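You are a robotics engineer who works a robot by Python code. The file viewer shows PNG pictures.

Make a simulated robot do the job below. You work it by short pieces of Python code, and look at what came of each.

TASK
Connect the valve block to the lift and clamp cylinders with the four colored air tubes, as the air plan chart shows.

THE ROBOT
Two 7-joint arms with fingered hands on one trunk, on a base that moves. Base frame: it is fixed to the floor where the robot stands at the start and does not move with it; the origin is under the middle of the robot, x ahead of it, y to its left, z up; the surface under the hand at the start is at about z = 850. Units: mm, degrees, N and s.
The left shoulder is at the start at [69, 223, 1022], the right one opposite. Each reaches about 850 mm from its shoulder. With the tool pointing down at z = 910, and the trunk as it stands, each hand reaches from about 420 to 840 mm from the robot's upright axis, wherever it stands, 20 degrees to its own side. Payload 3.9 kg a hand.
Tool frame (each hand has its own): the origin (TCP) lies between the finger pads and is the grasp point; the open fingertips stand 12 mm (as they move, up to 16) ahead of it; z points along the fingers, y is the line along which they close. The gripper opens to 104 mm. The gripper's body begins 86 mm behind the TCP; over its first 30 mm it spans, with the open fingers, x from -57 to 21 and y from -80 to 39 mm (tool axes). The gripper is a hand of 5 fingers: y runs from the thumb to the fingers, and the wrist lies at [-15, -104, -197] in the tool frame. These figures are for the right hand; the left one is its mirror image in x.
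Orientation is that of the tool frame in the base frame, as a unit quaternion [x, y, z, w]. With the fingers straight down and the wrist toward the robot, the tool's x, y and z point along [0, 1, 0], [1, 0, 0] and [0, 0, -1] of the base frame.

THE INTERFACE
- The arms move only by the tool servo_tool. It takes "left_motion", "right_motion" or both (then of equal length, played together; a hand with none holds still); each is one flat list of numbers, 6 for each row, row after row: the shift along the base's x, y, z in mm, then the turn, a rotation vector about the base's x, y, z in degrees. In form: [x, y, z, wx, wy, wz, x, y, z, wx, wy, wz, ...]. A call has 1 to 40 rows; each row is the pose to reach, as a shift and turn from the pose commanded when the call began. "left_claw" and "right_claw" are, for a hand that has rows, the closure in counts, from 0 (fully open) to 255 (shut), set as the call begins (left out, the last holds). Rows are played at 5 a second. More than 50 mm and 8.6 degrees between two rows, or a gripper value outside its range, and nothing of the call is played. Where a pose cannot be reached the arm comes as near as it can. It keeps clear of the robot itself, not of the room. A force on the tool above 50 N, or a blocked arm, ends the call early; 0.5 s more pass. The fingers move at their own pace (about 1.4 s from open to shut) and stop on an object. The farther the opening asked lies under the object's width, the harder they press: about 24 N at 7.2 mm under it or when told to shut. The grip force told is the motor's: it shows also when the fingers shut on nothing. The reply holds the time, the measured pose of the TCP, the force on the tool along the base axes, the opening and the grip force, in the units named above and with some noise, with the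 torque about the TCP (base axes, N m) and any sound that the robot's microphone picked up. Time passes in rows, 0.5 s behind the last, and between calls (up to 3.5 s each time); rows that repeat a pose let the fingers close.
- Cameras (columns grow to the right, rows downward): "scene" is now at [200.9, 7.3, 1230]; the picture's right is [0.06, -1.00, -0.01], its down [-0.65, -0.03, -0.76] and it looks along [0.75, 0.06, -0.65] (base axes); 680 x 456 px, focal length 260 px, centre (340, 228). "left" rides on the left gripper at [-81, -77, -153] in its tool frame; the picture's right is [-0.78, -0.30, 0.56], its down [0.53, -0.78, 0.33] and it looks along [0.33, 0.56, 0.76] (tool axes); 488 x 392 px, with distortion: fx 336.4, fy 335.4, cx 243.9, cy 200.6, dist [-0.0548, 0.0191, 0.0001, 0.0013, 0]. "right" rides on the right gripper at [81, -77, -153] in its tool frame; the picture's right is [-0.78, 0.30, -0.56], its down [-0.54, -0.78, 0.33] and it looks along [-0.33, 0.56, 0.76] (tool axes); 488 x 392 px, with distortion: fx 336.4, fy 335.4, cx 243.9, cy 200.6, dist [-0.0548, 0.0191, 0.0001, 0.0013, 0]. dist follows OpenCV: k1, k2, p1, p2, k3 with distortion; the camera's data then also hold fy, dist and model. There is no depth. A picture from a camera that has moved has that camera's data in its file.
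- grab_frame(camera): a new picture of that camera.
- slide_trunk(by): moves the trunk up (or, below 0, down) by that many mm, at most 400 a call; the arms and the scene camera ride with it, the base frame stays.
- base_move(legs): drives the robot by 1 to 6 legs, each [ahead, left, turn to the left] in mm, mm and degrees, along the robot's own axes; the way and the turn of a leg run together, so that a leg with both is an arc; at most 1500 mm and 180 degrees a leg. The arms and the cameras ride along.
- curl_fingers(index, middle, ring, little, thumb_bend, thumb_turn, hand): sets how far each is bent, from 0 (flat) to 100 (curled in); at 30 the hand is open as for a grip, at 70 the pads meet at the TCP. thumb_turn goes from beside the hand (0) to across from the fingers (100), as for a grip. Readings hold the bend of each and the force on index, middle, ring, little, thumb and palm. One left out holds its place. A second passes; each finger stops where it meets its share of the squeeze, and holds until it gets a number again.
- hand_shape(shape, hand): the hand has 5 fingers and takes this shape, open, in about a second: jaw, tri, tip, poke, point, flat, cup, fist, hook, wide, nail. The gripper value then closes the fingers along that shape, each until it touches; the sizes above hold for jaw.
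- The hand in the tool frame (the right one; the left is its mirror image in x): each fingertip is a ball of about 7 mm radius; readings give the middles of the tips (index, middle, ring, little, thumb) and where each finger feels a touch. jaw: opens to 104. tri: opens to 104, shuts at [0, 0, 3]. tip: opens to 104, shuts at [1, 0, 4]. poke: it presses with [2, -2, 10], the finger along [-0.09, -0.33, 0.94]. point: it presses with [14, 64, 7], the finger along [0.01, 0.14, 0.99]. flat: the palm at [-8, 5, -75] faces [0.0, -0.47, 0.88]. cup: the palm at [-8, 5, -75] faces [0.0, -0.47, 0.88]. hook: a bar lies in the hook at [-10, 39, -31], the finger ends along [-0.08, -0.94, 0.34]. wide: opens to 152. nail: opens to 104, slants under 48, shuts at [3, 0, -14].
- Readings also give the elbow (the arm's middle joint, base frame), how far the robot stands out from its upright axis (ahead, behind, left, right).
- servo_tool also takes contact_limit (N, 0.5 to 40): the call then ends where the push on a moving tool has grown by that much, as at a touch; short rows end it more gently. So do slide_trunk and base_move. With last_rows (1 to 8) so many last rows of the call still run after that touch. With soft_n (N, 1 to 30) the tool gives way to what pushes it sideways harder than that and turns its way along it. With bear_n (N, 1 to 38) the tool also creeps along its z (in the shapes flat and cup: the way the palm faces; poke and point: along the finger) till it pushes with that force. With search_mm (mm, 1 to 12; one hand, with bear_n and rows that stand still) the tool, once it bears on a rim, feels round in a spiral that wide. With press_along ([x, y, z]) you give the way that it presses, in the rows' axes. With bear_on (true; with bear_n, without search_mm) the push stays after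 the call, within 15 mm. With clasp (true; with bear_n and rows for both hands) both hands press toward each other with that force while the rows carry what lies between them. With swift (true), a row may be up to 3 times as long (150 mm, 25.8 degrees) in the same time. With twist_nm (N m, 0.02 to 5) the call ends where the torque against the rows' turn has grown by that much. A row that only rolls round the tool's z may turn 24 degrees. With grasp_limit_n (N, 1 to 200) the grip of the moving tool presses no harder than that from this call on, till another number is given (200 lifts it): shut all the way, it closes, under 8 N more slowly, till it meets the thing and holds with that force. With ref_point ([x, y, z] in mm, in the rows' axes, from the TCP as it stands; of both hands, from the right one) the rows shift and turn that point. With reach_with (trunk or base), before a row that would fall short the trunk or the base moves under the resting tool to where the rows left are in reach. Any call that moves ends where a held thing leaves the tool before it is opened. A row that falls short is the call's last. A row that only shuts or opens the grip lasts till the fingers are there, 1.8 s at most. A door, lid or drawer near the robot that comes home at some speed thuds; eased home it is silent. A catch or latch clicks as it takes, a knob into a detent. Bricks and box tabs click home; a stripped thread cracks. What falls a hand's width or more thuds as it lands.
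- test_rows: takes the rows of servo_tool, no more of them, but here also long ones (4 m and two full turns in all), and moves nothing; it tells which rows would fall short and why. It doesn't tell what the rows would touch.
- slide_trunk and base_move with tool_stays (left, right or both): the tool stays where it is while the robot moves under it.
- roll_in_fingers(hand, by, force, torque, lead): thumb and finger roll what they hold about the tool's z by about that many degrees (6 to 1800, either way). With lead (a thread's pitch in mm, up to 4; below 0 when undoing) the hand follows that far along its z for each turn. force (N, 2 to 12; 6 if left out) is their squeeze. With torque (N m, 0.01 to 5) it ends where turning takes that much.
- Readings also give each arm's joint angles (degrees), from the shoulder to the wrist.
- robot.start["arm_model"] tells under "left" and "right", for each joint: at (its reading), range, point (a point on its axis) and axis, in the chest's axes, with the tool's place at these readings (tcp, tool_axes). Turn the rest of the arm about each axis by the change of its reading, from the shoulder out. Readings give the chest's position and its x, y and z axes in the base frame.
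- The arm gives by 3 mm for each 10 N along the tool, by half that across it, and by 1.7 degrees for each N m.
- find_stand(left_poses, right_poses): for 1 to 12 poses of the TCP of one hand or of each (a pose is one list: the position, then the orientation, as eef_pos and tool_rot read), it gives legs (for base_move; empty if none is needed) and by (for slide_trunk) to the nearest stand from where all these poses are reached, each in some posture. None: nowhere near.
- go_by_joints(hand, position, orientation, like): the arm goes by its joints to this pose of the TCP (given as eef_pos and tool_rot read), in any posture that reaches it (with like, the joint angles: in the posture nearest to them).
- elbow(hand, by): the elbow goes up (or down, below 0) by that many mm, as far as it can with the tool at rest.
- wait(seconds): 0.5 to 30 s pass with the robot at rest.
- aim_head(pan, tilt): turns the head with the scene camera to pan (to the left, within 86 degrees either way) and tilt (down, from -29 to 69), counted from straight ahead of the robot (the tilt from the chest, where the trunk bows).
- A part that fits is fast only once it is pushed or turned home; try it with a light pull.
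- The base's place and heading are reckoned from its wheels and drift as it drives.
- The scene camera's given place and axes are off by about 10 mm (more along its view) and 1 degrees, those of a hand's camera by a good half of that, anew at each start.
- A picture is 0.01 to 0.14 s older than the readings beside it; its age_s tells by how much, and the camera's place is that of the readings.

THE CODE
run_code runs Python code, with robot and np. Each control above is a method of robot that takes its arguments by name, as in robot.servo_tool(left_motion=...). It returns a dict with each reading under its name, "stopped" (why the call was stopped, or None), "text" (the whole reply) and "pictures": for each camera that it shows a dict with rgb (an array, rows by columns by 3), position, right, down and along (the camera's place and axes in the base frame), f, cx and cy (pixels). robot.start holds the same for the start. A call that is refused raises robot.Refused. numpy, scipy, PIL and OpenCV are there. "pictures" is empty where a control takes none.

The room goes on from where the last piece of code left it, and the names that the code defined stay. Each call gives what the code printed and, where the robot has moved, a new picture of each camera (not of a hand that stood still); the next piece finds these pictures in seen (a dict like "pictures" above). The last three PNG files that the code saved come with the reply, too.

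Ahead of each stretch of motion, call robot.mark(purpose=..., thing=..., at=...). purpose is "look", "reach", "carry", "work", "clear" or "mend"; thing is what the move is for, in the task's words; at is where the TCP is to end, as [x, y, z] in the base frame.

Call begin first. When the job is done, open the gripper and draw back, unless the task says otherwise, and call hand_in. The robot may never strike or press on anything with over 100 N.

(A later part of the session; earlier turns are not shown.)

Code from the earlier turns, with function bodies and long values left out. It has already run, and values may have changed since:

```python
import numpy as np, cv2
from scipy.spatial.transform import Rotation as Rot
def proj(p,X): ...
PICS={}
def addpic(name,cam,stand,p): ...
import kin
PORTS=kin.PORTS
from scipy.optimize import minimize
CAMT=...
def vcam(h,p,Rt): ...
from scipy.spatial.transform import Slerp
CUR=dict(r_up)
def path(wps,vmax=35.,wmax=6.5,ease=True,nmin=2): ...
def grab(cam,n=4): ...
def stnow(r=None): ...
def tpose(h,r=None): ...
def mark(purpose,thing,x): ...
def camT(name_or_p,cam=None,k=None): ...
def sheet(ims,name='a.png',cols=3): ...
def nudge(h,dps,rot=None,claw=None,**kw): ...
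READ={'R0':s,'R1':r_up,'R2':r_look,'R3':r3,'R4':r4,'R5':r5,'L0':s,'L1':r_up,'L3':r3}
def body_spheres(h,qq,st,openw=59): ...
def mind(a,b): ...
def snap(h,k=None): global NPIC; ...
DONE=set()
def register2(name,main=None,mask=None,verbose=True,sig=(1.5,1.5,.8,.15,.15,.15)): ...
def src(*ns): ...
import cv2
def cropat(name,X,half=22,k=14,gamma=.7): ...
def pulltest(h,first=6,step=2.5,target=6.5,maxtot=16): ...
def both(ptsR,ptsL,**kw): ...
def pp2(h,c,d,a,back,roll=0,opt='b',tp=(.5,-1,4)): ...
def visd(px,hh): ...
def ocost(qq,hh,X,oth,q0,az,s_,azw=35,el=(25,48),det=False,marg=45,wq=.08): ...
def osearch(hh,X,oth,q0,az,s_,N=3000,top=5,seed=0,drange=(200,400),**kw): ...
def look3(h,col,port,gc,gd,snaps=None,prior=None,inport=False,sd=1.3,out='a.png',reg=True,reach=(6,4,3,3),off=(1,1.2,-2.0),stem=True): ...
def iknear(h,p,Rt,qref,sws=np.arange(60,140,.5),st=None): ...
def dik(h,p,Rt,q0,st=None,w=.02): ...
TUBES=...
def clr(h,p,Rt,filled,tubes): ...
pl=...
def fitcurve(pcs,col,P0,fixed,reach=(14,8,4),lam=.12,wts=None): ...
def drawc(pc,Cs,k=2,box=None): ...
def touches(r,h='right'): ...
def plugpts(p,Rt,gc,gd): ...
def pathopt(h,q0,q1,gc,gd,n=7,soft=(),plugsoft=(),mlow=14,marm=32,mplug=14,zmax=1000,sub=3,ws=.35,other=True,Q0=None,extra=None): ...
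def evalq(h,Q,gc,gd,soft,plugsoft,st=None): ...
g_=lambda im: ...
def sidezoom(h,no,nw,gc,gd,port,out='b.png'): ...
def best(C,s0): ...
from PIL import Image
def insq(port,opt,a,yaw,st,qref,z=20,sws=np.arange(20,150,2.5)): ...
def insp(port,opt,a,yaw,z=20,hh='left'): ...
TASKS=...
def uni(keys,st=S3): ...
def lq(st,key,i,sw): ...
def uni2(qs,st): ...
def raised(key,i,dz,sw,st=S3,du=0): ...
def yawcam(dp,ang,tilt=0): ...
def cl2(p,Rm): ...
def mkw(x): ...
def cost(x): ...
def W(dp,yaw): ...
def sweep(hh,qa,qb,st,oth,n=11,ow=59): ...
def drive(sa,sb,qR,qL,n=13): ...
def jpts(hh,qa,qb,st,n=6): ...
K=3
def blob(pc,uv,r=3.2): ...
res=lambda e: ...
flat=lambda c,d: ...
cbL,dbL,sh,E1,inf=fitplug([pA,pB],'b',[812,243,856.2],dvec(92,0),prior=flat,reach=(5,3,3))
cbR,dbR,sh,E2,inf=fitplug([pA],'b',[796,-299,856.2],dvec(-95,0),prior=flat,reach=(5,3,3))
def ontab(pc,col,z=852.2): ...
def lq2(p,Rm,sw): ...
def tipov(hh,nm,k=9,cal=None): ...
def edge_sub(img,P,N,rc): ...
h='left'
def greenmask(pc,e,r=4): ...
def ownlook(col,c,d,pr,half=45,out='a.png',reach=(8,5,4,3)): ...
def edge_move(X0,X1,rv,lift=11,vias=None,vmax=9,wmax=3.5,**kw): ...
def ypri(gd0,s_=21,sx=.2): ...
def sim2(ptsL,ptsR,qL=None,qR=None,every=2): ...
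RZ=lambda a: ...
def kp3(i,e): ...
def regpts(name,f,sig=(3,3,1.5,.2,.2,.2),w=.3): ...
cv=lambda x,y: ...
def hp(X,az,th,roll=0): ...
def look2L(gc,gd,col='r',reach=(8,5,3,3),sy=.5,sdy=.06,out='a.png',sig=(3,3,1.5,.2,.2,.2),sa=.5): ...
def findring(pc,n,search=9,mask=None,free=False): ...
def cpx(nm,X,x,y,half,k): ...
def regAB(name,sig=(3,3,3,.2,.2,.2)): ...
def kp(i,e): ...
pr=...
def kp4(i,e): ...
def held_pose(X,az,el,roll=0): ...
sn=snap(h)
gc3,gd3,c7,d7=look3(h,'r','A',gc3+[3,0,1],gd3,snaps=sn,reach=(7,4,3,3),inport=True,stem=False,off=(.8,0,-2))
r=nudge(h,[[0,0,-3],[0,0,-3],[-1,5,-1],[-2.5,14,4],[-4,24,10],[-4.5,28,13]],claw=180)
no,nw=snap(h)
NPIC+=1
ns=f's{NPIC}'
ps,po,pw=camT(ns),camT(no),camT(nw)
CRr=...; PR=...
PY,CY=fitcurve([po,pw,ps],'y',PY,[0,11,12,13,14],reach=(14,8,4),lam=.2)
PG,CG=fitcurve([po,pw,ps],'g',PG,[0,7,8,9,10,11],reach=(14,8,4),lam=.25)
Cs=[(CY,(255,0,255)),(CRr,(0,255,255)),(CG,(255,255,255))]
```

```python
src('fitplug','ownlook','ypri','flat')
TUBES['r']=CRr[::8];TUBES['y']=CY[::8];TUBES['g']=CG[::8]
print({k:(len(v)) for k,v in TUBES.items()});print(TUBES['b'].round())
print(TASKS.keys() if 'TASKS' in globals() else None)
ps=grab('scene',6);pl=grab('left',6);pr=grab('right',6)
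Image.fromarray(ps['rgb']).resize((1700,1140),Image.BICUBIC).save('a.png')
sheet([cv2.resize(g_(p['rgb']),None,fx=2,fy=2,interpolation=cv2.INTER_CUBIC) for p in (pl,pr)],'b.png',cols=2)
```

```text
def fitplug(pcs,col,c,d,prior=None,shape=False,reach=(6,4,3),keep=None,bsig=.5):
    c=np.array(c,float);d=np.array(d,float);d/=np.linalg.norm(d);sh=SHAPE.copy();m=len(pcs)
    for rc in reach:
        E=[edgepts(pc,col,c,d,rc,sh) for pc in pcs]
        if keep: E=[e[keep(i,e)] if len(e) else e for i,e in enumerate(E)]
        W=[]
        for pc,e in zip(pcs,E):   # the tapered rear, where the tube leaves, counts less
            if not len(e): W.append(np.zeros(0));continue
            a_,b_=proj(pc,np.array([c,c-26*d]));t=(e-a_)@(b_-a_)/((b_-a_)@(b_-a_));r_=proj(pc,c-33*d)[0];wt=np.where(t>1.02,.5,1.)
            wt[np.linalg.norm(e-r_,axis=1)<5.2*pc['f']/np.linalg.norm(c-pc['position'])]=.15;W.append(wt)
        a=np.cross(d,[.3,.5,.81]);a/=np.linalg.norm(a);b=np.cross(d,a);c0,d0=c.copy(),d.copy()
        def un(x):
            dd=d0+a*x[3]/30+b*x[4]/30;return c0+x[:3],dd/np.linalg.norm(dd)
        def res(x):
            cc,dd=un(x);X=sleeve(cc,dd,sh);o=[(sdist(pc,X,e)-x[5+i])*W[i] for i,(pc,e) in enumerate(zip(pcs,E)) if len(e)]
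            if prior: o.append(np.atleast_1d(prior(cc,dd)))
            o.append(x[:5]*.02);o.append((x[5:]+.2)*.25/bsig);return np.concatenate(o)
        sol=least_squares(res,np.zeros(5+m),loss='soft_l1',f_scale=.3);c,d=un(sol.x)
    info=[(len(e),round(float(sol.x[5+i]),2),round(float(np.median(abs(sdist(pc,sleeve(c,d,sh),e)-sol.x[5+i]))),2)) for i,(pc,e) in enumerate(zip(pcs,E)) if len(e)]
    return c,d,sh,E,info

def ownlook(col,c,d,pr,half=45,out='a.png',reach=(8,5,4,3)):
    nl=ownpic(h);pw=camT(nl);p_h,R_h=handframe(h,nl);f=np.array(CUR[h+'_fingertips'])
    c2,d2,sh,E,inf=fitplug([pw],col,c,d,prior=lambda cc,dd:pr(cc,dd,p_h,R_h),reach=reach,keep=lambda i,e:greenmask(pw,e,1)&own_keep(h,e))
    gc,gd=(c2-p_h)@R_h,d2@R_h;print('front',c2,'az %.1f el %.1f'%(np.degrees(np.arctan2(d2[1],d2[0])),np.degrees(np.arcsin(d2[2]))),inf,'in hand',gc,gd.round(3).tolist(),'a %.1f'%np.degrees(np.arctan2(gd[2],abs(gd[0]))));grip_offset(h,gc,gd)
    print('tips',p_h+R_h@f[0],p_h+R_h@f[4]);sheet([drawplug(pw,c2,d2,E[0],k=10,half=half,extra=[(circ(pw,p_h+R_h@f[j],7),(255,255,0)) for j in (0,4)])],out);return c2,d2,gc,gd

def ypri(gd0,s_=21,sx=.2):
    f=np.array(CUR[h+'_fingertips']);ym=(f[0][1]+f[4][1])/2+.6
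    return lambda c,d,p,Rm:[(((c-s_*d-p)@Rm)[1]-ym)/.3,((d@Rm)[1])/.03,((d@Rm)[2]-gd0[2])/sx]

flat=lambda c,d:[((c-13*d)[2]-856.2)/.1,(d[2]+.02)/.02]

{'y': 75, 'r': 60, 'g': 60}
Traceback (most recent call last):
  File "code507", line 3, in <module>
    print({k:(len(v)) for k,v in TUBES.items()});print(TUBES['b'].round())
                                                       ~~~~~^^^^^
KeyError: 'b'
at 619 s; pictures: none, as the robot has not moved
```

```python
print(TASKS if 'TASKS' in globals() else None)
ps=grab('scene',6);pl=grab('left',6);pr=grab('right',6)
Image.fromarray(ps['rgb']).resize((1700,1140),Image.BICUBIC).save('a.png')
sheet([cv2.resize(g_(p['rgb']),None,fx=2,fy=2,interpolation=cv2.INTER_CUBIC) for p in (pl,pr)],'b.png',cols=2)
```

```text
{'rL': [(array([ 797. , -104.2,  861.8]), array([[ 0.1,  1. ,  0.1],
       [ 0.9, -0.1,  0.4],
       [ 0.4,  0. , -0.9]]))], 'A': [(array([643.4, 122.7, 927. ]), array([[ 0.1,  1. , -0.2],
       [ 0.4, -0.2, -0.9],
       [-0.9,  0. , -0.4]])), (array([643.4, 122.7, 927. ]), array([[-0. ,  1. ,  0.1],
       [ 0.4,  0.1, -0.9],
       [-0.9,  0. , -0.4]])), (array([643.4, 122.7, 927. ]), array([[-0.1,  0.9,  0.3],
       [ 0.4,  0.3, -0.9],
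       [-0.9,  0. , -0.4]]))], 'bR': [(array([ 799. , -276.7,  861.2]), array([[ 0.1,  1. , -0. ],
       [ 0.9, -0.1, -0.5],
       [-0.5,  0. , -0.9]]))], 'Ba': [(array([644.2,  74.9, 927. ]), array([[ 0.5, -0.1,  0.9],
       [-0. , -1. , -0.1],
       [ 0.9,  0. , -0.5]])), (array([644.2,  74.9, 927. ]), array([[ 0.5,  0. ,  0.9],
       [ 0. , -1. ,  0. ],
       [ 0.9,  0. , -0.5]])), (array([644.2,  74.9, 927. ]), array([[ 0.5,  0.1,  0.9],
       [ 0. , -1. ,  0.1],
       [ 0.9,  0. , -0.5]]))], 'Bb': [(array([644.2,  74.9, 927. ]), array([[ 0.6, -0. , -0.8],
       [-0. , -1. ,  0. ],
       [-0.8,  0. , -0.6]])), (array([644.2,  74.9, 927. ]), array([[ 0.6,  0.1, -0.8],
       [ 0.1, -1. , -0.1],
       [-0.8,  0. , -0.6]]))], 'bL': [(array([814.9, 221.3, 861.6]), array([[-0.1,  1. , -0. ],
       [ 0.8,  0.1,  0.6],
       [ 0.6,  0. , -0.8]]))], 'Lb': [(array([ 709.4, -148.3,  937.1]), array([[ 0.4,  0.3, -0.8],
       [ 0.2, -0.9, -0.3],
       [-0.9,  0. , -0.5]])), (array([ 709.4, -148.3,  937.1]), array([[ 0.4,  0.6, -0.7],
       [ 0.3, -0.8, -0.5],
       [-0.9,  0. , -0.5]])), (array([ 709.4, -148.3,  937.1]), array([[ 0.3,  0.7, -0.6],
       [ 0.3, -0.7, -0.7],
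       [-0.9,  0. , -0.5]]))], 'La': [(array([ 709.4, -148.3,  937.1]), array([[ 0.5, -0.3,  0.9],
       [-0.1, -1. , -0.2],
       [ 0.9,  0. , -0.5]])), (array([ 709.4, -148.3,  937.1]), array([[ 0.5, -0.1,  0.9],
       [-0. , -1. , -0.1],
       [ 0.9,  0. , -0.5]]))]}
at 619 s; pictures: a.png, b.png
```

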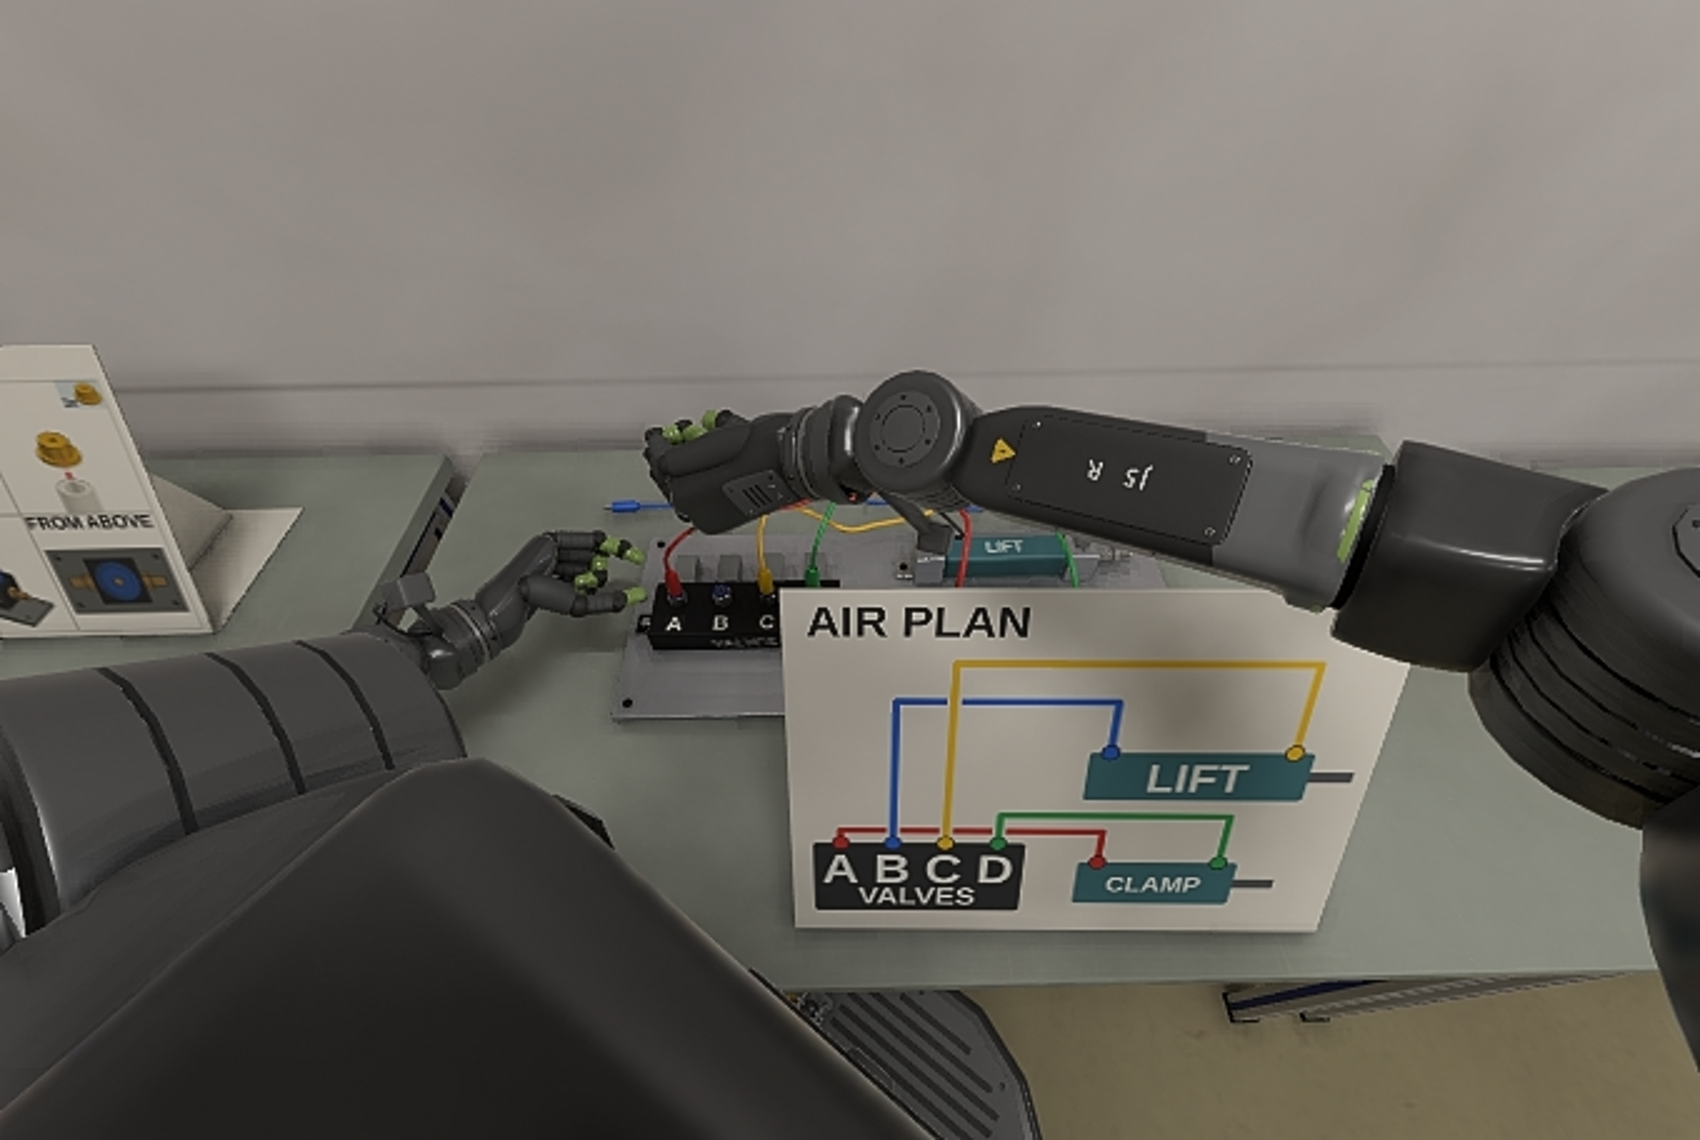

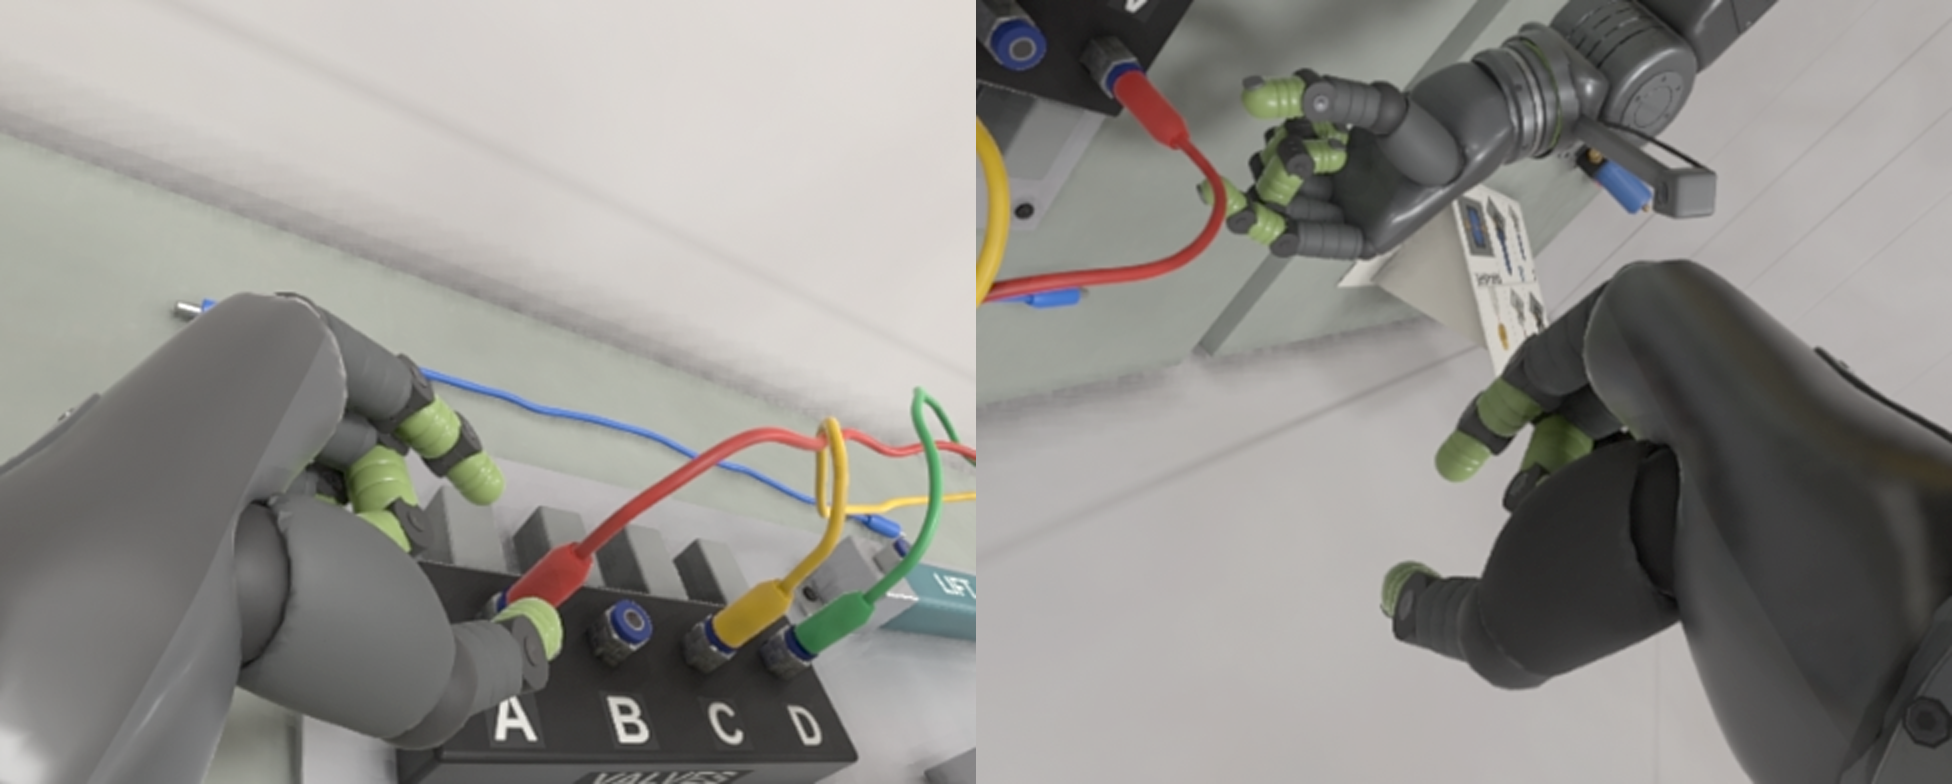

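```python
stn=stnow()
print(CUR['left_fingertips']);print(kin.HS)
import inspect
def pen(hh,p,Rm):
    o=[]
    for k in 'ryg':
        o.append(clr(hh,p,Rm,[],[TUBES[k]])[2])
    b,l,_=clr(hh,p,Rm,sorted(DONE),[]);return [b,l]+o
def bestq(hh,p,Rm,st=None):
    st=st or stn;sws=np.arange(0,140,5.);o=kin.ik(hh,p,Rm,st,sws)
    if o is None: return None
    Q=o[0].reshape(-1,7);best=None
    for qq in Q:
        m=np.minimum(qq-kin.LO,kin.HI-qq).min()
        if m<3: continue
        sp=body_spheres(hh,qq,st,16);c=(kin.dbig(sp[0])-sp[1]).min();sc=min(m,20)+min(c,30)
        if best is None or sc>best[0]: best=(sc,m,c,qq)
    return best
for port in ('Lrear','B'):
  for hh,opt in (('left','a'),('left','b'),('right','b'),('right','a')):
    for yaw in range(0,360,15):
        p,Rm=insp(port,opt,28,yaw,hh=hh);pe=pen(hh,p,Rm)
        if pe[0]<10 or pe[1]<-2: continue
        b=bestq(hh,p,Rm)
        print(port,hh,opt,yaw,'big low r y g',np.round(pe).astype(int),None if b is None else (round(b[1]),round(b[2]),b[3].round().astype(int).tolist()))
```

```text
[[0.3, 23.3, 4.1], [9.2, -4.6, -47.2], [25.3, -7.0, -56.4], [36.1, -7.7, -63.6], [0.1, -22.7, 2.9]]
[[ -15.  -104.  -197.    48. ]
 [ -15.   -75.  -158.    42. ]
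 [ -17.   -45.  -125.    40. ]
 [  -2.   -15.  -105.    24. ]
 [ -34.   -15.  -105.    24. ]
 [   5.    18.   -88.    17. ]
 [ -14.    18.   -88.    17. ]
 [ -30.    18.   -88.    17. ]
 [ -43.    14.   -90.    15. ]
 [   3.    42.   -45.    11. ]
 [   0.   -52.   -95.    22. ]
 [   0.   -42.   -45.    13. ]
 [ -42.    14.   -55.    11. ]
 [ -10.     8.   -32.     9. ]
 [  81.   -77.  -153.    25. ]
 [  45.   -77.  -153.    18. ]
 [ -42.    13.4  -44.     9.5]
 [ -40.     4.   -46.     7.5]
 [ -38.    -5.3  -47.7    8. ]
 [ -36.    -6.   -68.     7. ]
 [ -28.    25.6  -33.     9.5]
 [ -27.    10.   -35.     8. ]
 [ -25.5   -4.2  -37.5    8. ]
 [ -11.    28.   -30.     9.5]
 [ -10.    -1.   -33.     8. ]
 [ -44.    18.   -62.     9.5]
 [ -46.    21.   -80.    11. ]]
Lrear left a 0 big low r y g [ 31  19 -14  29  48] (29, 26, [49, 57, -85, 115, -19, -54, 23])
Lrear left a 60 big low r y g [26  5  4 -1  6] (13, 12, [87, 16, -129, 87, 40, -102, 70])
Lrear left a 90 big low r y g [86 25 19 -6 -9] (11, 38, [85, 2, -135, 55, 69, -104, 71])
Lrear left a 105 big low r y g [127   5  29  -4 -10] (8, 22, [79, -5, -139, 30, 80, -107, 64])
Lrear left a 135 big low r y g [148  30  40 -13  -5] None
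Lrear left a 150 big low r y g [100  37  42  -2   1] None
Lrear left a 165 big low r y g [58 38 36 -7  0] None
Lrear left a 180 big low r y g [26 37 30 -2 -2] None
Lrear left a 240 big low r y g [ 19  37   1   6 -17] None
Lrear left a 255 big low r y g [49 38 -2  8 -7] (14, 46, [76, 34, -125, 30, -1, 101, -22])
Lrear left a 270 big low r y g [ 89  37 -16  10 -17] (20, 86, [40, 40, -31, 55, -64, 95, 10])
Lrear left a 285 big low r y g [135  30 -11  12 -22] (23, 108, [23, 30, 1, 73, -85, 92, 26])
Lrear left a 300 big low r y g [157  14 -25  -3 -18] (20, 62, [17, 12, 22, 87, 73, -95, -145])
Lrear left a 330 big low r y g [101  18   3  21   0] (25, 36, [5, 2, 21, 107, 54, -70, -126])
Lrear left a 345 big low r y g [60 20  2 25 23] (31, 33, [-2, 12, 5, 113, 37, -48, -97])
Lrear left b 30 big low r y g [ 83   4 -14  19 -24] (4, 17, [81, -3, -140, 45, 90, -111, -135])
Lrear left b 45 big low r y g [132  19   3  12 -38] None
Lrear left b 75 big low r y g [139   4   8 -30 -12] None
Lrear left b 90 big low r y g [ 89  12  18 -23  -8] None
Lrear left b 105 big low r y g [ 45  12  29  -7 -13] None
Lrear left b 120 big low r y g [ 12  12  37 -16 -16] None
Lrear left b 180 big low r y g [12 26 44 -7 -1] None
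Lrear left b 195 big low r y g [45 27 41 -1 -3] (12, 34, [57, 22, 3, 14, 71, -103, -42])
Lrear left b 210 big low r y g [88 26 32  5 -1] (21, 61, [35, 23, 8, 51, 81, -94, -19])
Lrear left b 225 big low r y g [138  25  22   5  -5] (24, 46, [25, 13, 26, 70, 68, -91, -9])
Lrear left b 240 big low r y g [162  25   0 -18 -15] (32, 49, [16, 9, 28, 85, 64, -80, 2])
Lrear left b 255 big low r y g [146  12 -39 -28 -17] (27, 53, [8, 4, 27, 97, 56, -67, 13])
Lrear left b 300 big low r y g [31 11 -8  5  7] (20, 23, [12, 45, -42, 113, -26, -64, 152])
Lrear right b 0 big low r y g [ 30  -2 -16  29  48] None
Lrear right b 45 big low r y g [ 14   0 -18  13  18] (20, -38, [53, -3, -88, 69, -10, -35, 146])
Lrear right b 60 big low r y g [33  5  4  1 -5] (22, -48, [62, -1, -97, 63, -2, -14, 146])
Lrear right b 90 big low r y g [ 84  12  19  -9 -35] None
Lrear right b 105 big low r y g [133   5  29  -9 -19] None
Lrear right b 135 big low r y g [138  15  41 -17  -5] None
Lrear right b 150 big low r y g [88 26 45 -2 -1] None
Lrear right b 165 big low r y g [45 27 48 -7  0] None
Lrear right b 180 big low r y g [12 26 45 -2 -2] None
Lrear right b 240 big low r y g [ 12  26  16  -8 -13] None
Lrear right b 255 big low r y g [45 27  6 -9 -7] None
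Lrear right b 270 big low r y g [ 89  26  -7  -4 -15] None
Lrear right b 285 big low r y g [139  20  -9 -15 -20] None
Lrear right b 300 big low r y g [149   4 -22 -30 -22] None
Lrear right b 330 big low r y g [105   0   4  11  -8] None
Lrear right b 345 big low r y g [62  8  0 25 23] None
Lrear right a 0 big low r y g [ 31  11 -18  29  28] (20, -47, [69, -3, -104, 62, -32, 6, 35])
Lrear right a 30 big low r y g [ 96   1 -11  19  -1] None
Lrear right a 45 big low r y g [133  31  -7  12 -12] None
Lrear right a 75 big low r y g [135   0  -1 -14  -8] None
Lrear right a 90 big low r y g [89 37  6 -4 -4] None
Lrear right a 105 big low r y g [49 38 14 -4 -7] None
Lrear right a 120 big low r y g [19 37 21 -8 -9] None
Lrear right a 180 big low r y g [26 37 41 -2  0] None
Lrear right a 195 big low r y g [58 38 38  2  0] None
Lrear right a 210 big low r y g [100  37  32   7  -2] None
Lrear right a 225 big low r y g [148  37  22   7  -5] None
Lrear right a 240 big low r y g [168  25  -4   0 -15] None
Lrear right a 255 big low r y g [135   5 -28  -6 -19] None
Lrear right a 285 big low r y g [52 21 -7 14 -5] None
Lrear right a 300 big low r y g [ 26  37 -16  17   8] None
Lrear right a 345 big low r y g [ 13   8 -13  26  41] (19, -36, [64, -4, -98, 69, 6, -17, -6])
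B left a 0 big low r y g [125  13  16  17  55] (15, 125, [-25, -5, 42, 129, 61, -56, -122])
B left a 15 big low r y g [93  5 25  8 40] (11, 93, [-26, -11, 34, 133, 37, -44, -105])
B left a 90 big low r y g [21  4 -9  0  2] (4, 18, [93, 33, -143, 109, 59, -108, 100])
B left a 105 big low r y g [ 67   1 -12 -10 -12] (6, 54, [92, 33, -141, 99, 72, -108, 100])
B left a 165 big low r y g [123   3  -6 -14   7] None
B left a 180 big low r y g [91 13 -6  9 44] None
B left a 195 big low r y g [70  5 -8 26 66] None
B left a 240 big low r y g [84 -2 -7 41 87] (8, 82, [80, 60, -131, 54, -21, 107, -42])
B left a 255 big low r y g [114   7  -7  45  92] (18, 112, [78, 69, -125, 63, -18, 97, -33])
B left a 270 big low r y g [154   9  -7  49  96] (21, 151, [4, 71, -24, 73, -39, 94, -9])
B left a 285 big low r y g [193   9  -3  47  94] (21, 193, [-16, 51, 19, 83, -60, 94, 10])
B left a 300 big low r y g [180  -1   2  43  89] (21, 180, [-18, 34, 36, 94, -74, 94, 24])
B left a 345 big low r y g [142   3   6  24  68] (22, 142, [-19, -1, 49, 122, 74, -73, -134])
B left b 165 big low r y g [56  4 24  8 39] (5, 54, [70, 48, -124, 34, -14, 110, 105])
B left b 180 big low r y g [77  8 18 18 52] (16, 75, [71, 57, -124, 44, -7, 99, 111])
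B left b 195 big low r y g [110   4   7  28  67] (21, 108, [26, 63, -41, 55, 140, -94, -45])
B right b 0 big low r y g [125  13  16  19  54] None
B right b 15 big low r y g [90  5 25  9 40] None
B right b 165 big low r y g [110   3  20 -14   2] None
B right b 180 big low r y g [77  8 19  9 50] None
B right b 195 big low r y g [56  5  8 26 66] None
B right b 300 big low r y g [182  -1   2  43  89] None
B right b 345 big low r y g [145   3   6  29  69] None
B right a 75 big low r y g [145   2 -25   8 -22] None
B right a 90 big low r y g [154   3 -34 -18 -21] None
B right a 105 big low r y g [114  -2 -15 -10   0] None
B right a 120 big low r y g [ 84  -1  -7 -23  10] None
B right a 165 big low r y g [ 70   4 -10   5  39] None
B right a 180 big low r y g [91 12 -7 11 53] None
B right a 195 big low r y g [123   4  -8  18  67] None
B right a 255 big low r y g [219   8  -8  46  93] None
B right a 270 big low r y g [201   9  -9  49  96] None
B right a 285 big low r y g [172   7 -10  46  92] None
B right a 300 big low r y g [131  -1  -6  41  88] None
at 619 s; pictures: none, as the robot has not moved
```

```python
print(kin.LO,kin.HI);print(cbR,dbR,cbL,dbL)
def listq(hh,p,Rm,sws=(30,50,70,90,110),st=None):
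    st=st or stn
    for sw in sws:
        o=kin.ik(hh,p,Rm,st,[sw])
        if o is None: print(sw,None);continue
        for qq in o[0].reshape(-1,7):
            m=np.minimum(qq-kin.LO,kin.HI-qq).min()
            if m<0: continue
            sp=body_spheres(hh,qq,st,16);S_,E_,W_,_,_=kin.fk(hh,qq,st);print(' sw',sw,qq.round().astype(int).tolist(),'margin %.0f big %.0f'%(m,(kin.dbig(sp[0])-sp[1]).min()),'E',E_.round(),'W',W_.round())
for a in (22,28):
    pP,RP=pp2('left',cbR,dbR,a,20,0,'a');print('pick a',a,pP,np.round(pen('left',pP,RP)));listq('left',pP,RP)
for yaw in (335,345,355):
    p,Rm=insp('Lrear','a',25,yaw);print('Lrear',yaw,np.round(pen('left',p,Rm)),'cam',p+Rm@CAMT['left'][0]);listq('left',p,Rm)
print(stn)
```

```text
[ -66.  -23. -147.    2. -164. -115. -172.] [170. 147. 147. 144. 164. 115. 172.]
[ 798.2 -296.7  855.9] [-0.1 -1.  -0. ] [816.8 240.6 855.9] [-0.  1. -0.]
pick a 22 [ 801.9 -275.   859.5] [ 94.  18.  21. -12. -32.]
 sw 30 [38, 15, -25, 63, 13, -54, 55] margin 38 big 14 E [ 508.   52. 1031.] W [ 709. -175. 1037.]
 sw 50 [44, 24, -45, 63, 22, -51, 68] margin 47 big 37 E [ 542.   77. 1061.] W [ 709. -175. 1037.]
 sw 50 [44, 24, -45, 63, -158, 51, -112] margin 6 big 37 E [ 542.   77. 1061.] W [ 709. -175. 1037.]
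 sw 70 [54, 29, -66, 63, 30, -46, 81] margin 52 big 50 E [ 572.   87. 1101.] W [ 709. -175. 1037.]
 sw 70 [54, 29, -66, 63, -150, 46, -99] margin 14 big 50 E [ 572.   87. 1101.] W [ 709. -175. 1037.]
 sw 90 [65, 32, -89, 63, 38, -40, 94] margin 55 big 64 E [ 594.   83. 1147.] W [ 709. -175. 1037.]
 sw 90 [65, 32, -89, 63, -142, 40, -86] margin 22 big 64 E [ 594.   83. 1147.] W [ 709. -175. 1037.]
 sw 110 [76, 30, -112, 63, 43, -33, 108] margin 35 big 77 E [ 607.   64. 1193.] W [ 709. -175. 1037.]
 sw 110 [76, 30, -112, 63, -137, 33, -72] margin 27 big 77 E [ 607.   64. 1193.] W [ 709. -175. 1037.]
pick a 28 [ 801.9 -274.6  859.2] [ 93.  17.   7. -12. -36.]
 sw 30 [36, 17, -24, 64, 18, -49, 54] margin 40 big 25 E [ 504.   65. 1024.] W [ 711. -157. 1026.]
 sw 30 [36, 17, -24, 64, -162, 49, -126] margin 2 big 25 E [ 504.   65. 1024.] W [ 711. -157. 1026.]
 sw 50 [42, 25, -43, 64, 25, -45, 68] margin 48 big 48 E [ 538.   90. 1054.] W [ 711. -157. 1026.]
 sw 50 [42, 25, -43, 64, -155, 45, -112] margin 9 big 48 E [ 538.   90. 1054.] W [ 711. -157. 1026.]
 sw 70 [51, 31, -65, 64, 31, -40, 83] margin 54 big 60 E [ 569.  102. 1095.] W [ 711. -157. 1026.]
 sw 70 [51, 31, -65, 64, -149, 40, -97] margin 15 big 60 E [ 569.  102. 1095.] W [ 711. -157. 1026.]
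 sw 90 [63, 34, -88, 64, 35, -34, 98] margin 57 big 72 E [ 593.   97. 1141.] W [ 711. -157. 1026.]
 sw 90 [63, 34, -88, 64, -145, 34, -82] margin 19 big 72 E [ 593.   97. 1141.] W [ 711. -157. 1026.]
 sw 110 [75, 32, -112, 64, 37, -27, 115] margin 35 big 81 E [ 607.   78. 1188.] W [ 711. -157. 1026.]
 sw 110 [75, 32, -112, 64, -143, 27, -65] margin 21 big 81 E [ 607.   78. 1188.] W [ 711. -157. 1026.]
Lrear 335 [87. 14. -1. 22.  7.] cam [585.3  -5.5 928.4]
 sw 30 [-2, 24, 1, 109, 57, -42, -107] margin 35 big 72 E [375. 214. 969.] W [ 597.   19. 1034.]
 sw 30 [-2, 24, 1, 109, -123, 42, 73] margin 35 big 72 E [375. 214. 969.] W [ 597.   19. 1034.]
 sw 50 [-1, 39, -12, 109, 53, -28, -90] margin 35 big 80 E [ 425.  267. 1013.] W [ 597.   19. 1034.]
 sw 50 [-1, 39, -12, 109, -127, 28, 90] margin 35 big 80 E [ 425.  267. 1013.] W [ 597.   19. 1034.]
 sw 70 [8, 54, -31, 109, 32, -16, -56] margin 35 big 85 E [ 479.  295. 1072.] W [ 597.   19. 1034.]
 sw 70 [8, 54, -31, 109, -148, 16, 124] margin 16 big 85 E [ 479.  295. 1072.] W [ 597.   19. 1034.]
 sw 90 [30, 65, -63, 109, -24, -14, 13] margin 35 big 85 E [ 531.  295. 1139.] W [ 597.   19. 1034.]
 sw 90 [30, 65, -63, 109, 156, 14, -167] margin 5 big 85 E [ 531.  295. 1139.] W [ 597.   19. 1034.]
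 sw 110 [68, 66, -110, 109, -51, -25, 53] margin 35 big 85 E [ 574.  267. 1207.] W [ 597.   19. 1034.]
 sw 110 [68, 66, -110, 109, 129, 25, -127] margin 35 big 85 E [ 574.  267. 1207.] W [ 597.   19. 1034.]
Lrear 345 [60. 17. -0. 25. 23.] cam [562.3 -29.2 928.4]
 sw 30 [-3, 24, -4, 113, 33, -36, -84] margin 31 big 46 E [370. 215. 968.] W [ 570.   -3. 1034.]
 sw 30 [-3, 24, -4, 113, -147, 36, 96] margin 17 big 46 E [370. 215. 968.] W [ 570.   -3. 1034.]
 sw 50 [0, 39, -18, 113, 19, -28, -55] margin 31 big 54 E [ 427.  263. 1012.] W [ 570.   -3. 1034.]
 sw 50 [0, 39, -18, 113, -161, 28, 125] margin 3 big 54 E [ 427.  263. 1012.] W [ 570.   -3. 1034.]
 sw 70 [11, 53, -38, 113, -5, -26, -17] margin 31 big 58 E [ 486.  286. 1071.] W [ 570.   -3. 1034.]
 sw 90 [36, 63, -72, 113, -26, -31, 18] margin 31 big 58 E [ 541.  280. 1138.] W [ 570.   -3. 1034.]
 sw 90 [36, 63, -72, 113, 154, 31, -162] margin 10 big 58 E [ 541.  280. 1138.] W [ 570.   -3. 1034.]
 sw 110 [71, 62, -115, 113, -36, -40, 44] margin 31 big 58 E [ 584.  246. 1206.] W [ 570.   -3. 1034.]
 sw 110 [71, 62, -115, 113, 144, 40, -136] margin 20 big 58 E [ 584.  246. 1206.] W [ 570.   -3. 1034.]
Lrear 355 [ 40.  15. -10.  27.  40.] cam [543.9 -56.6 928.4]
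 sw 30 [-2, 24, -11, 114, 7, -37, -57] margin 30 big 22 E [374. 210. 967.] W [ 547.  -29. 1034.]
 sw 50 [4, 39, -26, 114, -6, -37, -28] margin 30 big 29 E [ 437.  252. 1011.] W [ 547.  -29. 1034.]
 sw 70 [18, 52, -48, 114, -18, -41, -1] margin 30 big 34 E [ 501.  268. 1070.] W [ 547.  -29. 1034.]
 sw 90 [44, 59, -81, 114, -24, -47, 22] margin 30 big 36 E [ 556.  255. 1138.] W [ 547.  -29. 1034.]
 sw 90 [44, 59, -81, 114, 156, 47, -158] margin 8 big 36 E [ 556.  255. 1138.] W [ 547.  -29. 1034.]
 sw 110 [74, 56, -119, 114, -27, -55, 42] margin 28 big 34 E [ 596.  216. 1205.] W [ 547.  -29. 1034.]
 sw 110 [74, 56, -119, 114, 153, 55, -138] margin 11 big 34 E [ 596.  216. 1205.] W [ 547.  -29. 1034.]
{'c': array([ 130.2,  -46.6, 1269.9]), 'R': array([[ 0.8,  0.6,  0. ],
       [-0.6,  0.8,  0. ],
       [ 0. , -0. ,  1. ]])}
at 619 s; pictures: none, as the robot has not moved
```

```python
pP,RP=pp2('left',cbR,dbR,29,20,0,'a');qP=lq2(pP,RP,70);print(qP)
pI,RI=insp('Lrear','a',25,345);qI=iknear('left',pI,RI,[20,56,-50,113,-15,-28,0])[0];print(qI)
sps=[body_spheres('left',q_,stn,20) for q_ in (qP,qI,dik('left',pP+[0,0,120],RP,qP),dik('left',pI+[0,0,110],RI,qI))]
oth=(np.concatenate([s_[0] for s_ in sps]),np.concatenate([s_[1] for s_ in sps]))
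qR0=np.array(CUR['right_joint angles'])
res=osearch('right',[np.array(PORTS['Lrear']),cbR+[0,10,0],np.array(PORTS['Crear'])],oth,qR0,-95,stn,N=4000,top=6,drange=(230,380),azw=20,el=(25,42))
```

```text
[ 50.9  31.6 -64.4  64.4  31.1 -39.1  82.8]
[ 19.9  58.3 -50.4 112.8 -14.8 -27.5  -1. ]
 q [88.2, -5.1, -99.4, 32.7, -63.7, 82.9, -76.6] tcp [ 647.2 -308.5 1026.9] cam [ 717.5 -410.9 1170. ] 
    px [[103, 292], [59, 110], [219, 311]] dist 365 el 44 az -88 clear 35 45 144 cost 133
 q [86.7, -6.1, -91.2, 32.7, -76.3, 88.6, -70.8] tcp [ 641.3 -314.6 1026.8] cam [ 717.3 -407.5 1173.4] 
    px [[88, 317], [29, 135], [209, 325]] dist 365 el 45 az -88 clear 35 45 144 cost 134
 q [87.4, 10.2, -92.3, 64.8, -78.1, 76.6, -44.7] tcp [ 613.4 -311.6 1032.6] cam [ 655.3 -419.6 1182.5] 
    px [[107, 317], [28, 157], [225, 314]] dist 383 el 44 az -101 clear 35 70 139 cost 137
 q [84.6, 14.1, -93.7, 63.9, -69.3, 61.2, -76.3] tcp [ 629.5 -308.2 1032.3] cam [ 657.8 -421.4 1181.6] 
    px [[132, 257], [132, 90], [231, 308]] dist 384 el 44 az -101 clear 35 82 140 cost 138
 q [77.2, 9.0, -77.1, 50.1, 92.7, -76.9, 71.5] tcp [ 619.2 -351.1 1007.9] cam [ 669.4 -411.5 1180.3] 
    px [[27, 247], [112, 85], [111, 341]] dist 374 el 45 az -99 clear 35 109 140 cost 141
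 q [72.4, 10.8, -67.8, 47.7, 91.6, -78.3, 28.7] tcp [ 591.8 -374.7  997.1] cam [ 615.6 -405.8 1182.4] 
    px [[27, 114], [191, 46], [29, 241]] dist 381 el 44 az -110 clear 35 130 116 cost 142
 q [-162.0, 24.7, -63.8, -31.5, 233.5, -230.7, 179.7] tcp [ -48.  -464.1 1639.5] cam [-166.7 -446.4 1786.1] 
    px [[122, 282], [160, 258], [131, 307]] dist 1269 el 43 az -161 clear 392 330 9 cost 38820
at 619 s; pictures: none, as the robot has not moved
```

```python
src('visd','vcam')
ocost_old=ocost
def ocost(qq,hh,X,oth,q0,az,s_,azw=35,el=(25,48),det=False,marg=38,wq=.05):
    X=np.array(X,float);S_,E_,W_,p_,R_=kin.fk(hh,qq,s_);pc=vcam(hh,p_,R_);sp=body_spheres(hh,qq,s_,24);px=proj(pc,X)
    v=pc['position']-X;dist=np.linalg.norm(v,axis=1);e=np.degrees(np.arcsin(v[0,2]/dist[0]));a=np.degrees(np.arctan2(v[0,1],v[0,0]))
    c1=(np.minimum(kin.dbig(sp[0]),kin.dlow(sp[0]))-sp[1]).min();c2=mind(sp,oth);t=np.linspace(.1,1,12)[:,None,None];los=kin.dchart(X+t*v).min();c3=mind(sp,(ALLT,np.full(len(ALLT),4.)))
    pen=(np.maximum(0,28-visd(px,hh))**2).sum()/10+(np.maximum(0,(v@pc['along'])+50)**2).sum()
    pen+=max(0,33-c1)**2+max(0,25-c3)**2+max(0,marg-c2)**2+max(0,15-los)**2+(np.maximum(0,np.maximum(kin.LO+8-qq,qq-kin.HI+8))**2).sum()+max(0,32-qq[3])**2+max(0,qq[1]-78)**2
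    c=pen+dist[0]/3+max(0,e-el[1])**2/4+max(0,el[0]-e)**2/2+max(0,abs(kin.wrap(a-az))-azw)**2/10+np.linalg.norm(qq-q0)*wq
    if det: print(' q',qq.round(1).tolist(),'tcp',p_,'cam',pc['position'],'\n    px',np.round(px).astype(int).tolist(),'dist %.0f el %.0f az %.0f'%(dist[0],e,a),'clear',round(c1),round(c2),round(c3),round(los),'cost',round(c))
    return c
ALLT=np.concatenate([TUBES[k][::2] for k in 'ryg'])
sps=[body_spheres('left',q_,stn,20) for q_ in (qI,dik('left',pI+[0,0,40],RI,qI))]
othI=(np.concatenate([s_[0] for s_ in sps]),np.concatenate([s_[1] for s_ in sps]))
res=osearch('right',[np.array(PORTS['Lrear']),np.array(PORTS['Lrear'])+[0,0,50]],othI,qR0,-108,stn,N=9000,top=8,drange=(200,380),azw=14,el=(22,42))
```

```text
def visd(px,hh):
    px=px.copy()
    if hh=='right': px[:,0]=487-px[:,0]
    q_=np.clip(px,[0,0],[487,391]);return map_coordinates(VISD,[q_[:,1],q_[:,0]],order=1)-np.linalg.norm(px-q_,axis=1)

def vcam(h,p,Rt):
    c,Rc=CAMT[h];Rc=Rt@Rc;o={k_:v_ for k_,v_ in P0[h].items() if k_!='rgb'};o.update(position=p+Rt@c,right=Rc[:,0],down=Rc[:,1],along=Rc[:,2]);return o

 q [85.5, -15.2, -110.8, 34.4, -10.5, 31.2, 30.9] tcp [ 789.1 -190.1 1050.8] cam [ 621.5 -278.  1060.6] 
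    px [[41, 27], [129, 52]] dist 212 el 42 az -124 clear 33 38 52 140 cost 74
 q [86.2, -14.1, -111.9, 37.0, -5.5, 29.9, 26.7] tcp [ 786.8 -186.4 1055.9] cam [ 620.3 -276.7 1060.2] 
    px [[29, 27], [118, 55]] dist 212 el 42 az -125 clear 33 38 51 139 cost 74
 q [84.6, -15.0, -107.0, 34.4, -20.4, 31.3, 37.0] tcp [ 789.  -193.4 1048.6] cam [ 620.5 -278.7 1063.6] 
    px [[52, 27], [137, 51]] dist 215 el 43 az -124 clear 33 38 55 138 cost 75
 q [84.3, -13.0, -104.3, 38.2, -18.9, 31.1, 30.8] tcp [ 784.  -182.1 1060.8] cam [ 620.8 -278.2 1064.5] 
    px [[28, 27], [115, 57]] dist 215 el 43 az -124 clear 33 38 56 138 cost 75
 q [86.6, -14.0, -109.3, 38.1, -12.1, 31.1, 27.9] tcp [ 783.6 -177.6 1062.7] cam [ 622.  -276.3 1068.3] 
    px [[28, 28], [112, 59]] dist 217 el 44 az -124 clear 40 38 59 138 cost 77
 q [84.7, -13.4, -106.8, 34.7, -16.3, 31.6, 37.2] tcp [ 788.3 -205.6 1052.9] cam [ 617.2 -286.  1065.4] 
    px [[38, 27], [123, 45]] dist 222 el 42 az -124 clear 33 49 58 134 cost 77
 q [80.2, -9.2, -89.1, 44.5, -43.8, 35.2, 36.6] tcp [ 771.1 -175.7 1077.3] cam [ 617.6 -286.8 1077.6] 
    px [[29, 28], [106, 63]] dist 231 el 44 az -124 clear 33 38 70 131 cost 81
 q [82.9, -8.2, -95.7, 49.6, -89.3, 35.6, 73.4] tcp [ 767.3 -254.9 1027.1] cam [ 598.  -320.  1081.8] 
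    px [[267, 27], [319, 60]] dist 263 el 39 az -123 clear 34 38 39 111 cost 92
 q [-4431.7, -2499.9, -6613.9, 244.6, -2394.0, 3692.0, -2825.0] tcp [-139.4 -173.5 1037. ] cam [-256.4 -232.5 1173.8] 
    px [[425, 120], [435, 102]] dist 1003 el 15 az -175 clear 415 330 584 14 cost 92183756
at 619 s; pictures: none, as the robot has not moved
```

```python
qO2=np.array([85.5,-13.5,-107.5,38.5,-16,31.2,30]);_,_,_,pO2,RO2=kin.fk('right',qO2,stn);ocost(qO2,'right',[np.array(PORTS['Lrear']),np.array(PORTS['Lrear'])+[0,0,50]],othI,qR0,-108,stn,det=True)
Rmid=Slerp([0,1],Rot.from_matrix([RP,RI]))(.5).as_matrix()
sps=[body_spheres('left',q_,stn,20) for q_ in (qP,qI,dik('left',pP+[0,0,120],RP,qP),dik('left',pP+[0,0,60],RP,qP),dik('left',pI+[0,0,110],RI,qI),dik('left',np.array([770,-200,1040.]),Rmid,(qP+qI)/2))]
oth=(np.concatenate([s_[0] for s_ in sps]),np.concatenate([s_[1] for s_ in sps]))
for x0 in ([80,0,-95,60,-30,30,20],[70,10,-90,70,-50,50,0]):
  for wq in (.5,1.):
    f=lambda x:ocost(x,'right',[np.array(PORTS['Lrear']),cbR+[0,10,0]],oth,(qR0+qO2)/2,-100,stn,azw=30,el=(25,52),marg=55,wq=wq)
    o=minimize(f,x0,method='BFGS',options=dict(maxiter=80));ocost(o.x,'right',[np.array(PORTS['Lrear']),cbR+[0,10,0]],oth,(qR0+qO2)/2,-100,stn,azw=30,el=(25,52),marg=55,wq=wq,det=True)
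```

```text
q [85.5, -13.5, -107.5, 38.5, -16.0, 31.2, 30.0] tcp [ 781.  -178.7 1056.5] cam [ 619.2 -277.  1064.2] 
    px [[39, 39], [123, 69]] dist 215 el 43 az -125 clear 35 33 56 137 cost 101
 q [70.9, 19.1, -70.0, 72.6, -66.9, 56.1, 22.2] tcp [ 653.3 -315.8 1081.6] cam [ 538.7 -465.9 1096.7] 
    px [[193, 132], [28, 167]] dist 403 el 26 az -118 clear 33 55 79 58 cost 172
 q [74.8, 10.2, -72.8, 50.7, -51.2, 71.0, 34.7] tcp [ 654.6 -313.8 1062.3] cam [ 537.  -460.2 1086.8] 
    px [[157, 179], [26, 300]] dist 395 el 25 az -119 clear 33 55 71 58 cost 201
 q [102.0, 23.8, -109.8, 91.5, -37.2, 23.6, 1.5] tcp [ 634.  -281.5 1146.9] cam [ 526.3 -436.3 1165.9] 
    px [[194, 87], [29, 52]] dist 422 el 36 az -122 clear 33 54 127 56 cost 171
 q [110.3, 18.9, -118.5, 84.6, -19.8, 27.4, 21.0] tcp [ 645.2 -308.8 1148. ] cam [ 503.6 -431.7 1175.6] 
    px [[170, 94], [27, 146]] dist 435 el 36 az -126 clear 32 55 144 45 cost 198
at 619 s; pictures: none, as the robot has not moved
```

```python
def sim2(ptsL,ptsR,qL=None,qR=None,every=2):
    qL=np.array(CUR['left_joint angles'] if qL is None else qL);qR=np.array(CUR['right_joint angles'] if qR is None else qR);tab=[];stn=stnow();TB=list(TUBES.values())
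    for i in range(max(len(ptsR),len(ptsL))):
        a_,b_=ptsR[min(i,len(ptsR)-1)],ptsL[min(i,len(ptsL)-1)];qR=dik('right',*a_,qR);qL=dik('left',*b_,qL);sL=body_spheres('left',qL,stn,16);sR=body_spheres('right',qR,stn,23)
        S_,E_,W_,_,_=kin.fk('left',qL,stn)
        tab.append([*b_[0],*qL,kin.swivel('left',S_,E_,W_,stn),(kin.dbig(sL[0])-sL[1]).min(),*clr('left',*b_,sorted(DONE),TB)[1:],*a_[0],*qR,(kin.dbig(sR[0])-sR[1]).min(),clr('right',*a_,sorted(DONE),TB)[2],mind(sR,sL)])
    tab=np.array(tab);print('L xyz q sw big low soft | R xyz q big soft gap')
    for row in np.r_[tab[::every],tab[-1:]].round().astype(int): print(row[:3].tolist(),row[3:10].tolist(),row[10:14].tolist(),'|',row[14:17].tolist(),row[17:24].tolist(),row[24:].tolist())
    return qL,qR
qW=np.array([102.0,23.8,-109.8,91.5,-37.2,23.6,1.5]);_,_,_,pW,RW=kin.fk('right',qW,stn);pW=pW+[0,0,8]
pr_,Rr_=tpose('right');pl_,Rl_=tpose('left')
sl=lambda A,B,t:Slerp([0,1],Rot.from_matrix([A,B]))(t).as_matrix()
ptsR=path([(pr_,Rr_),(pr_+[2,-30,32],sl(Rr_,RW,.08)),(pr_+[4,-170,52],sl(Rr_,RW,.5)),(pW,RW)],vmax=38)
pH=pP+[0,0,62]
ptsL=path([(pl_,Rl_),(pl_+[8,22,28],Rl_),(np.array([720,165,1005.]),sl(Rl_,RP,.25)),(np.array([795,40,1020.]),sl(Rl_,RP,.6)),(np.array([808,-170,1010.]),sl(Rl_,RP,.95)),(np.array([803,-262,975.]),RP),(pH,RP)],vmax=36)
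print(len(ptsR),len(ptsL));sim2(ptsL,ptsR,every=1);
```

```text
12 20
L xyz q sw big low soft | R xyz q big soft gap
[636, 165, 956] [-43, 15, 49, 112, 106, -39, 0] [59, 219, 41, 45] | [640, 54, 1125] [92, -15, -102, 77, -38, 16, 25] [41, 121, 161]
[648, 176, 979] [-44, 20, 52, 112, 105, -39, 5] [61, 219, 55, 57] | [642, 32, 1144] [95, -12, -102, 79, -37, 16, 26] [42, 136, 178]
[680, 173, 994] [-44, 28, 51, 111, 101, -38, 12] [62, 219, 63, 61] | [642, -1, 1153] [98, -7, -103, 83, -38, 16, 26] [44, 147, 196]
[713, 167, 1003] [-43, 36, 50, 108, 97, -37, 18] [63, 192, 80, 75] | [643, -36, 1159] [100, -3, -103, 85, -39, 17, 26] [47, 153, 221]
[742, 150, 1010] [-40, 44, 46, 106, 91, -37, 25] [65, 161, 95, 85] | [643, -71, 1163] [101, 1, -104, 87, -40, 18, 24] [49, 159, 236]
[763, 123, 1015] [-37, 50, 41, 106, 84, -36, 33] [67, 139, 102, 85] | [643, -106, 1164] [101, 5, -104, 89, -41, 19, 22] [50, 165, 240]
[780, 92, 1018] [-32, 56, 35, 105, 76, -36, 42] [69, 121, 113, 84] | [643, -140, 1164] [101, 9, -105, 90, -42, 21, 20] [50, 155, 243]
[791, 59, 1020] [-24, 60, 26, 105, 69, -37, 50] [69, 109, 128, 87] | [642, -175, 1163] [101, 13, -105, 91, -43, 22, 18] [49, 149, 243]
[797, 24, 1020] [-14, 62, 16, 105, 62, -40, 56] [68, 102, 132, 80] | [640, -210, 1162] [101, 17, -105, 92, -44, 24, 15] [47, 150, 242]
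[800, -10, 1019] [-2, 61, 6, 105, 56, -46, 60] [65, 98, 134, 76] | [637, -245, 1159] [100, 21, -105, 92, -45, 25, 12] [44, 146, 240]
[803, -45, 1018] [9, 57, -3, 103, 51, -52, 61] [60, 94, 136, 65] | [635, -269, 1156] [100, 24, -105, 92, -46, 26, 10] [41, 139, 229]
[805, -80, 1017] [18, 52, -9, 102, 46, -57, 61] [55, 91, 140, 49] | [634, -281, 1155] [99, 25, -105, 92, -46, 27, 8] [39, 137, 206]
[807, -115, 1014] [26, 48, -15, 99, 42, -61, 61] [51, 89, 138, 39] | [634, -281, 1155] [99, 25, -105, 92, -46, 27, 8] [39, 137, 172]
[808, -150, 1012] [32, 43, -19, 95, 38, -65, 61] [48, 88, 129, 37] | [634, -281, 1155] [99, 25, -105, 92, -46, 27, 8] [39, 137, 140]
[808, -185, 1008] [37, 38, -23, 92, 35, -67, 61] [45, 88, 126, 40] | [634, -281, 1155] [99, 25, -105, 92, -46, 27, 8] [39, 137, 112]
[806, -219, 1000] [40, 33, -26, 87, 31, -67, 61] [43, 84, 122, 45] | [634, -281, 1155] [99, 25, -105, 92, -46, 27, 8] [39, 137, 88]
[804, -250, 986] [42, 29, -29, 83, 28, -65, 62] [41, 65, 98, 44] | [634, -281, 1155] [99, 25, -105, 92, -46, 27, 8] [39, 137, 68]
[802, -269, 957] [42, 26, -31, 78, 25, -62, 62] [40, 51, 77, 21] | [634, -281, 1155] [99, 25, -105, 92, -46, 27, 8] [39, 137, 62]
[802, -274, 933] [41, 24, -31, 75, 24, -58, 62] [40, 47, 67, 10] | [634, -281, 1155] [99, 25, -105, 92, -46, 27, 8] [39, 137, 66]
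[802, -275, 921] [40, 24, -32, 73, 24, -56, 62] [40, 46, 56, 12] | [634, -281, 1155] [99, 25, -105, 92, -46, 27, 8] [39, 137, 70]
[802, -275, 921] [40, 24, -32, 73, 24, -56, 62] [40, 46, 56, 12] | [634, -281, 1155] [99, 25, -105, 92, -46, 27, 8] [39, 137, 70]
at 619 s; pictures: none, as the robot has not moved
```

```python
mark('reach','blue air tube, right plug',pP)
r=both(ptsR,ptsL+[ptsL[-1]])
no,nw=snap('left');print(no,nw)
sheet([cv2.resize(g_(PICS[n][2]['rgb']),None,fx=2,fy=2,interpolation=cv2.INTER_CUBIC) for n in (nw,no)],'b.png',cols=2)
```

```text
t 624.7 stopped: None | trunk [-383.0, 8.0] chest [ 131.6  -50.7 1268.1]
left T [ 802.2 -278.1  920.1] F(t) [-0.2  0.5 -0.1] Tq [-0.03, 0.01, 0.03] w 32.5 gf 0.1 ff [0.2, 0.0, 0.0, 0.0, 0.0, 0.1] 
    q [42.4, 26.9, -37.0, 73.7, 26.4, -55.2, 65.8] sw 46 clear 50
right T [ 634.7 -278.5 1152.2] F(t) [-0.1 -0.2  0. ] Tq [-0.03, -0.02, 0.0] w 27.2 gf 0.1 ff [0.0, 0.1, 0.1, 0.1, 0.1, 0.0] 
    q [91.8, 25.7, -93.9, 92.7, -62.8, 32.1, 20.4] sw 93 clear 90
  >> left joints allow a turn about the tool's z of : [40.0, -80.0]
  >> right joints allow a turn about the tool's z of : [170.0, -130.0]
o234 w234
at 625 s; pictures: scene, right, left, b.png
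```

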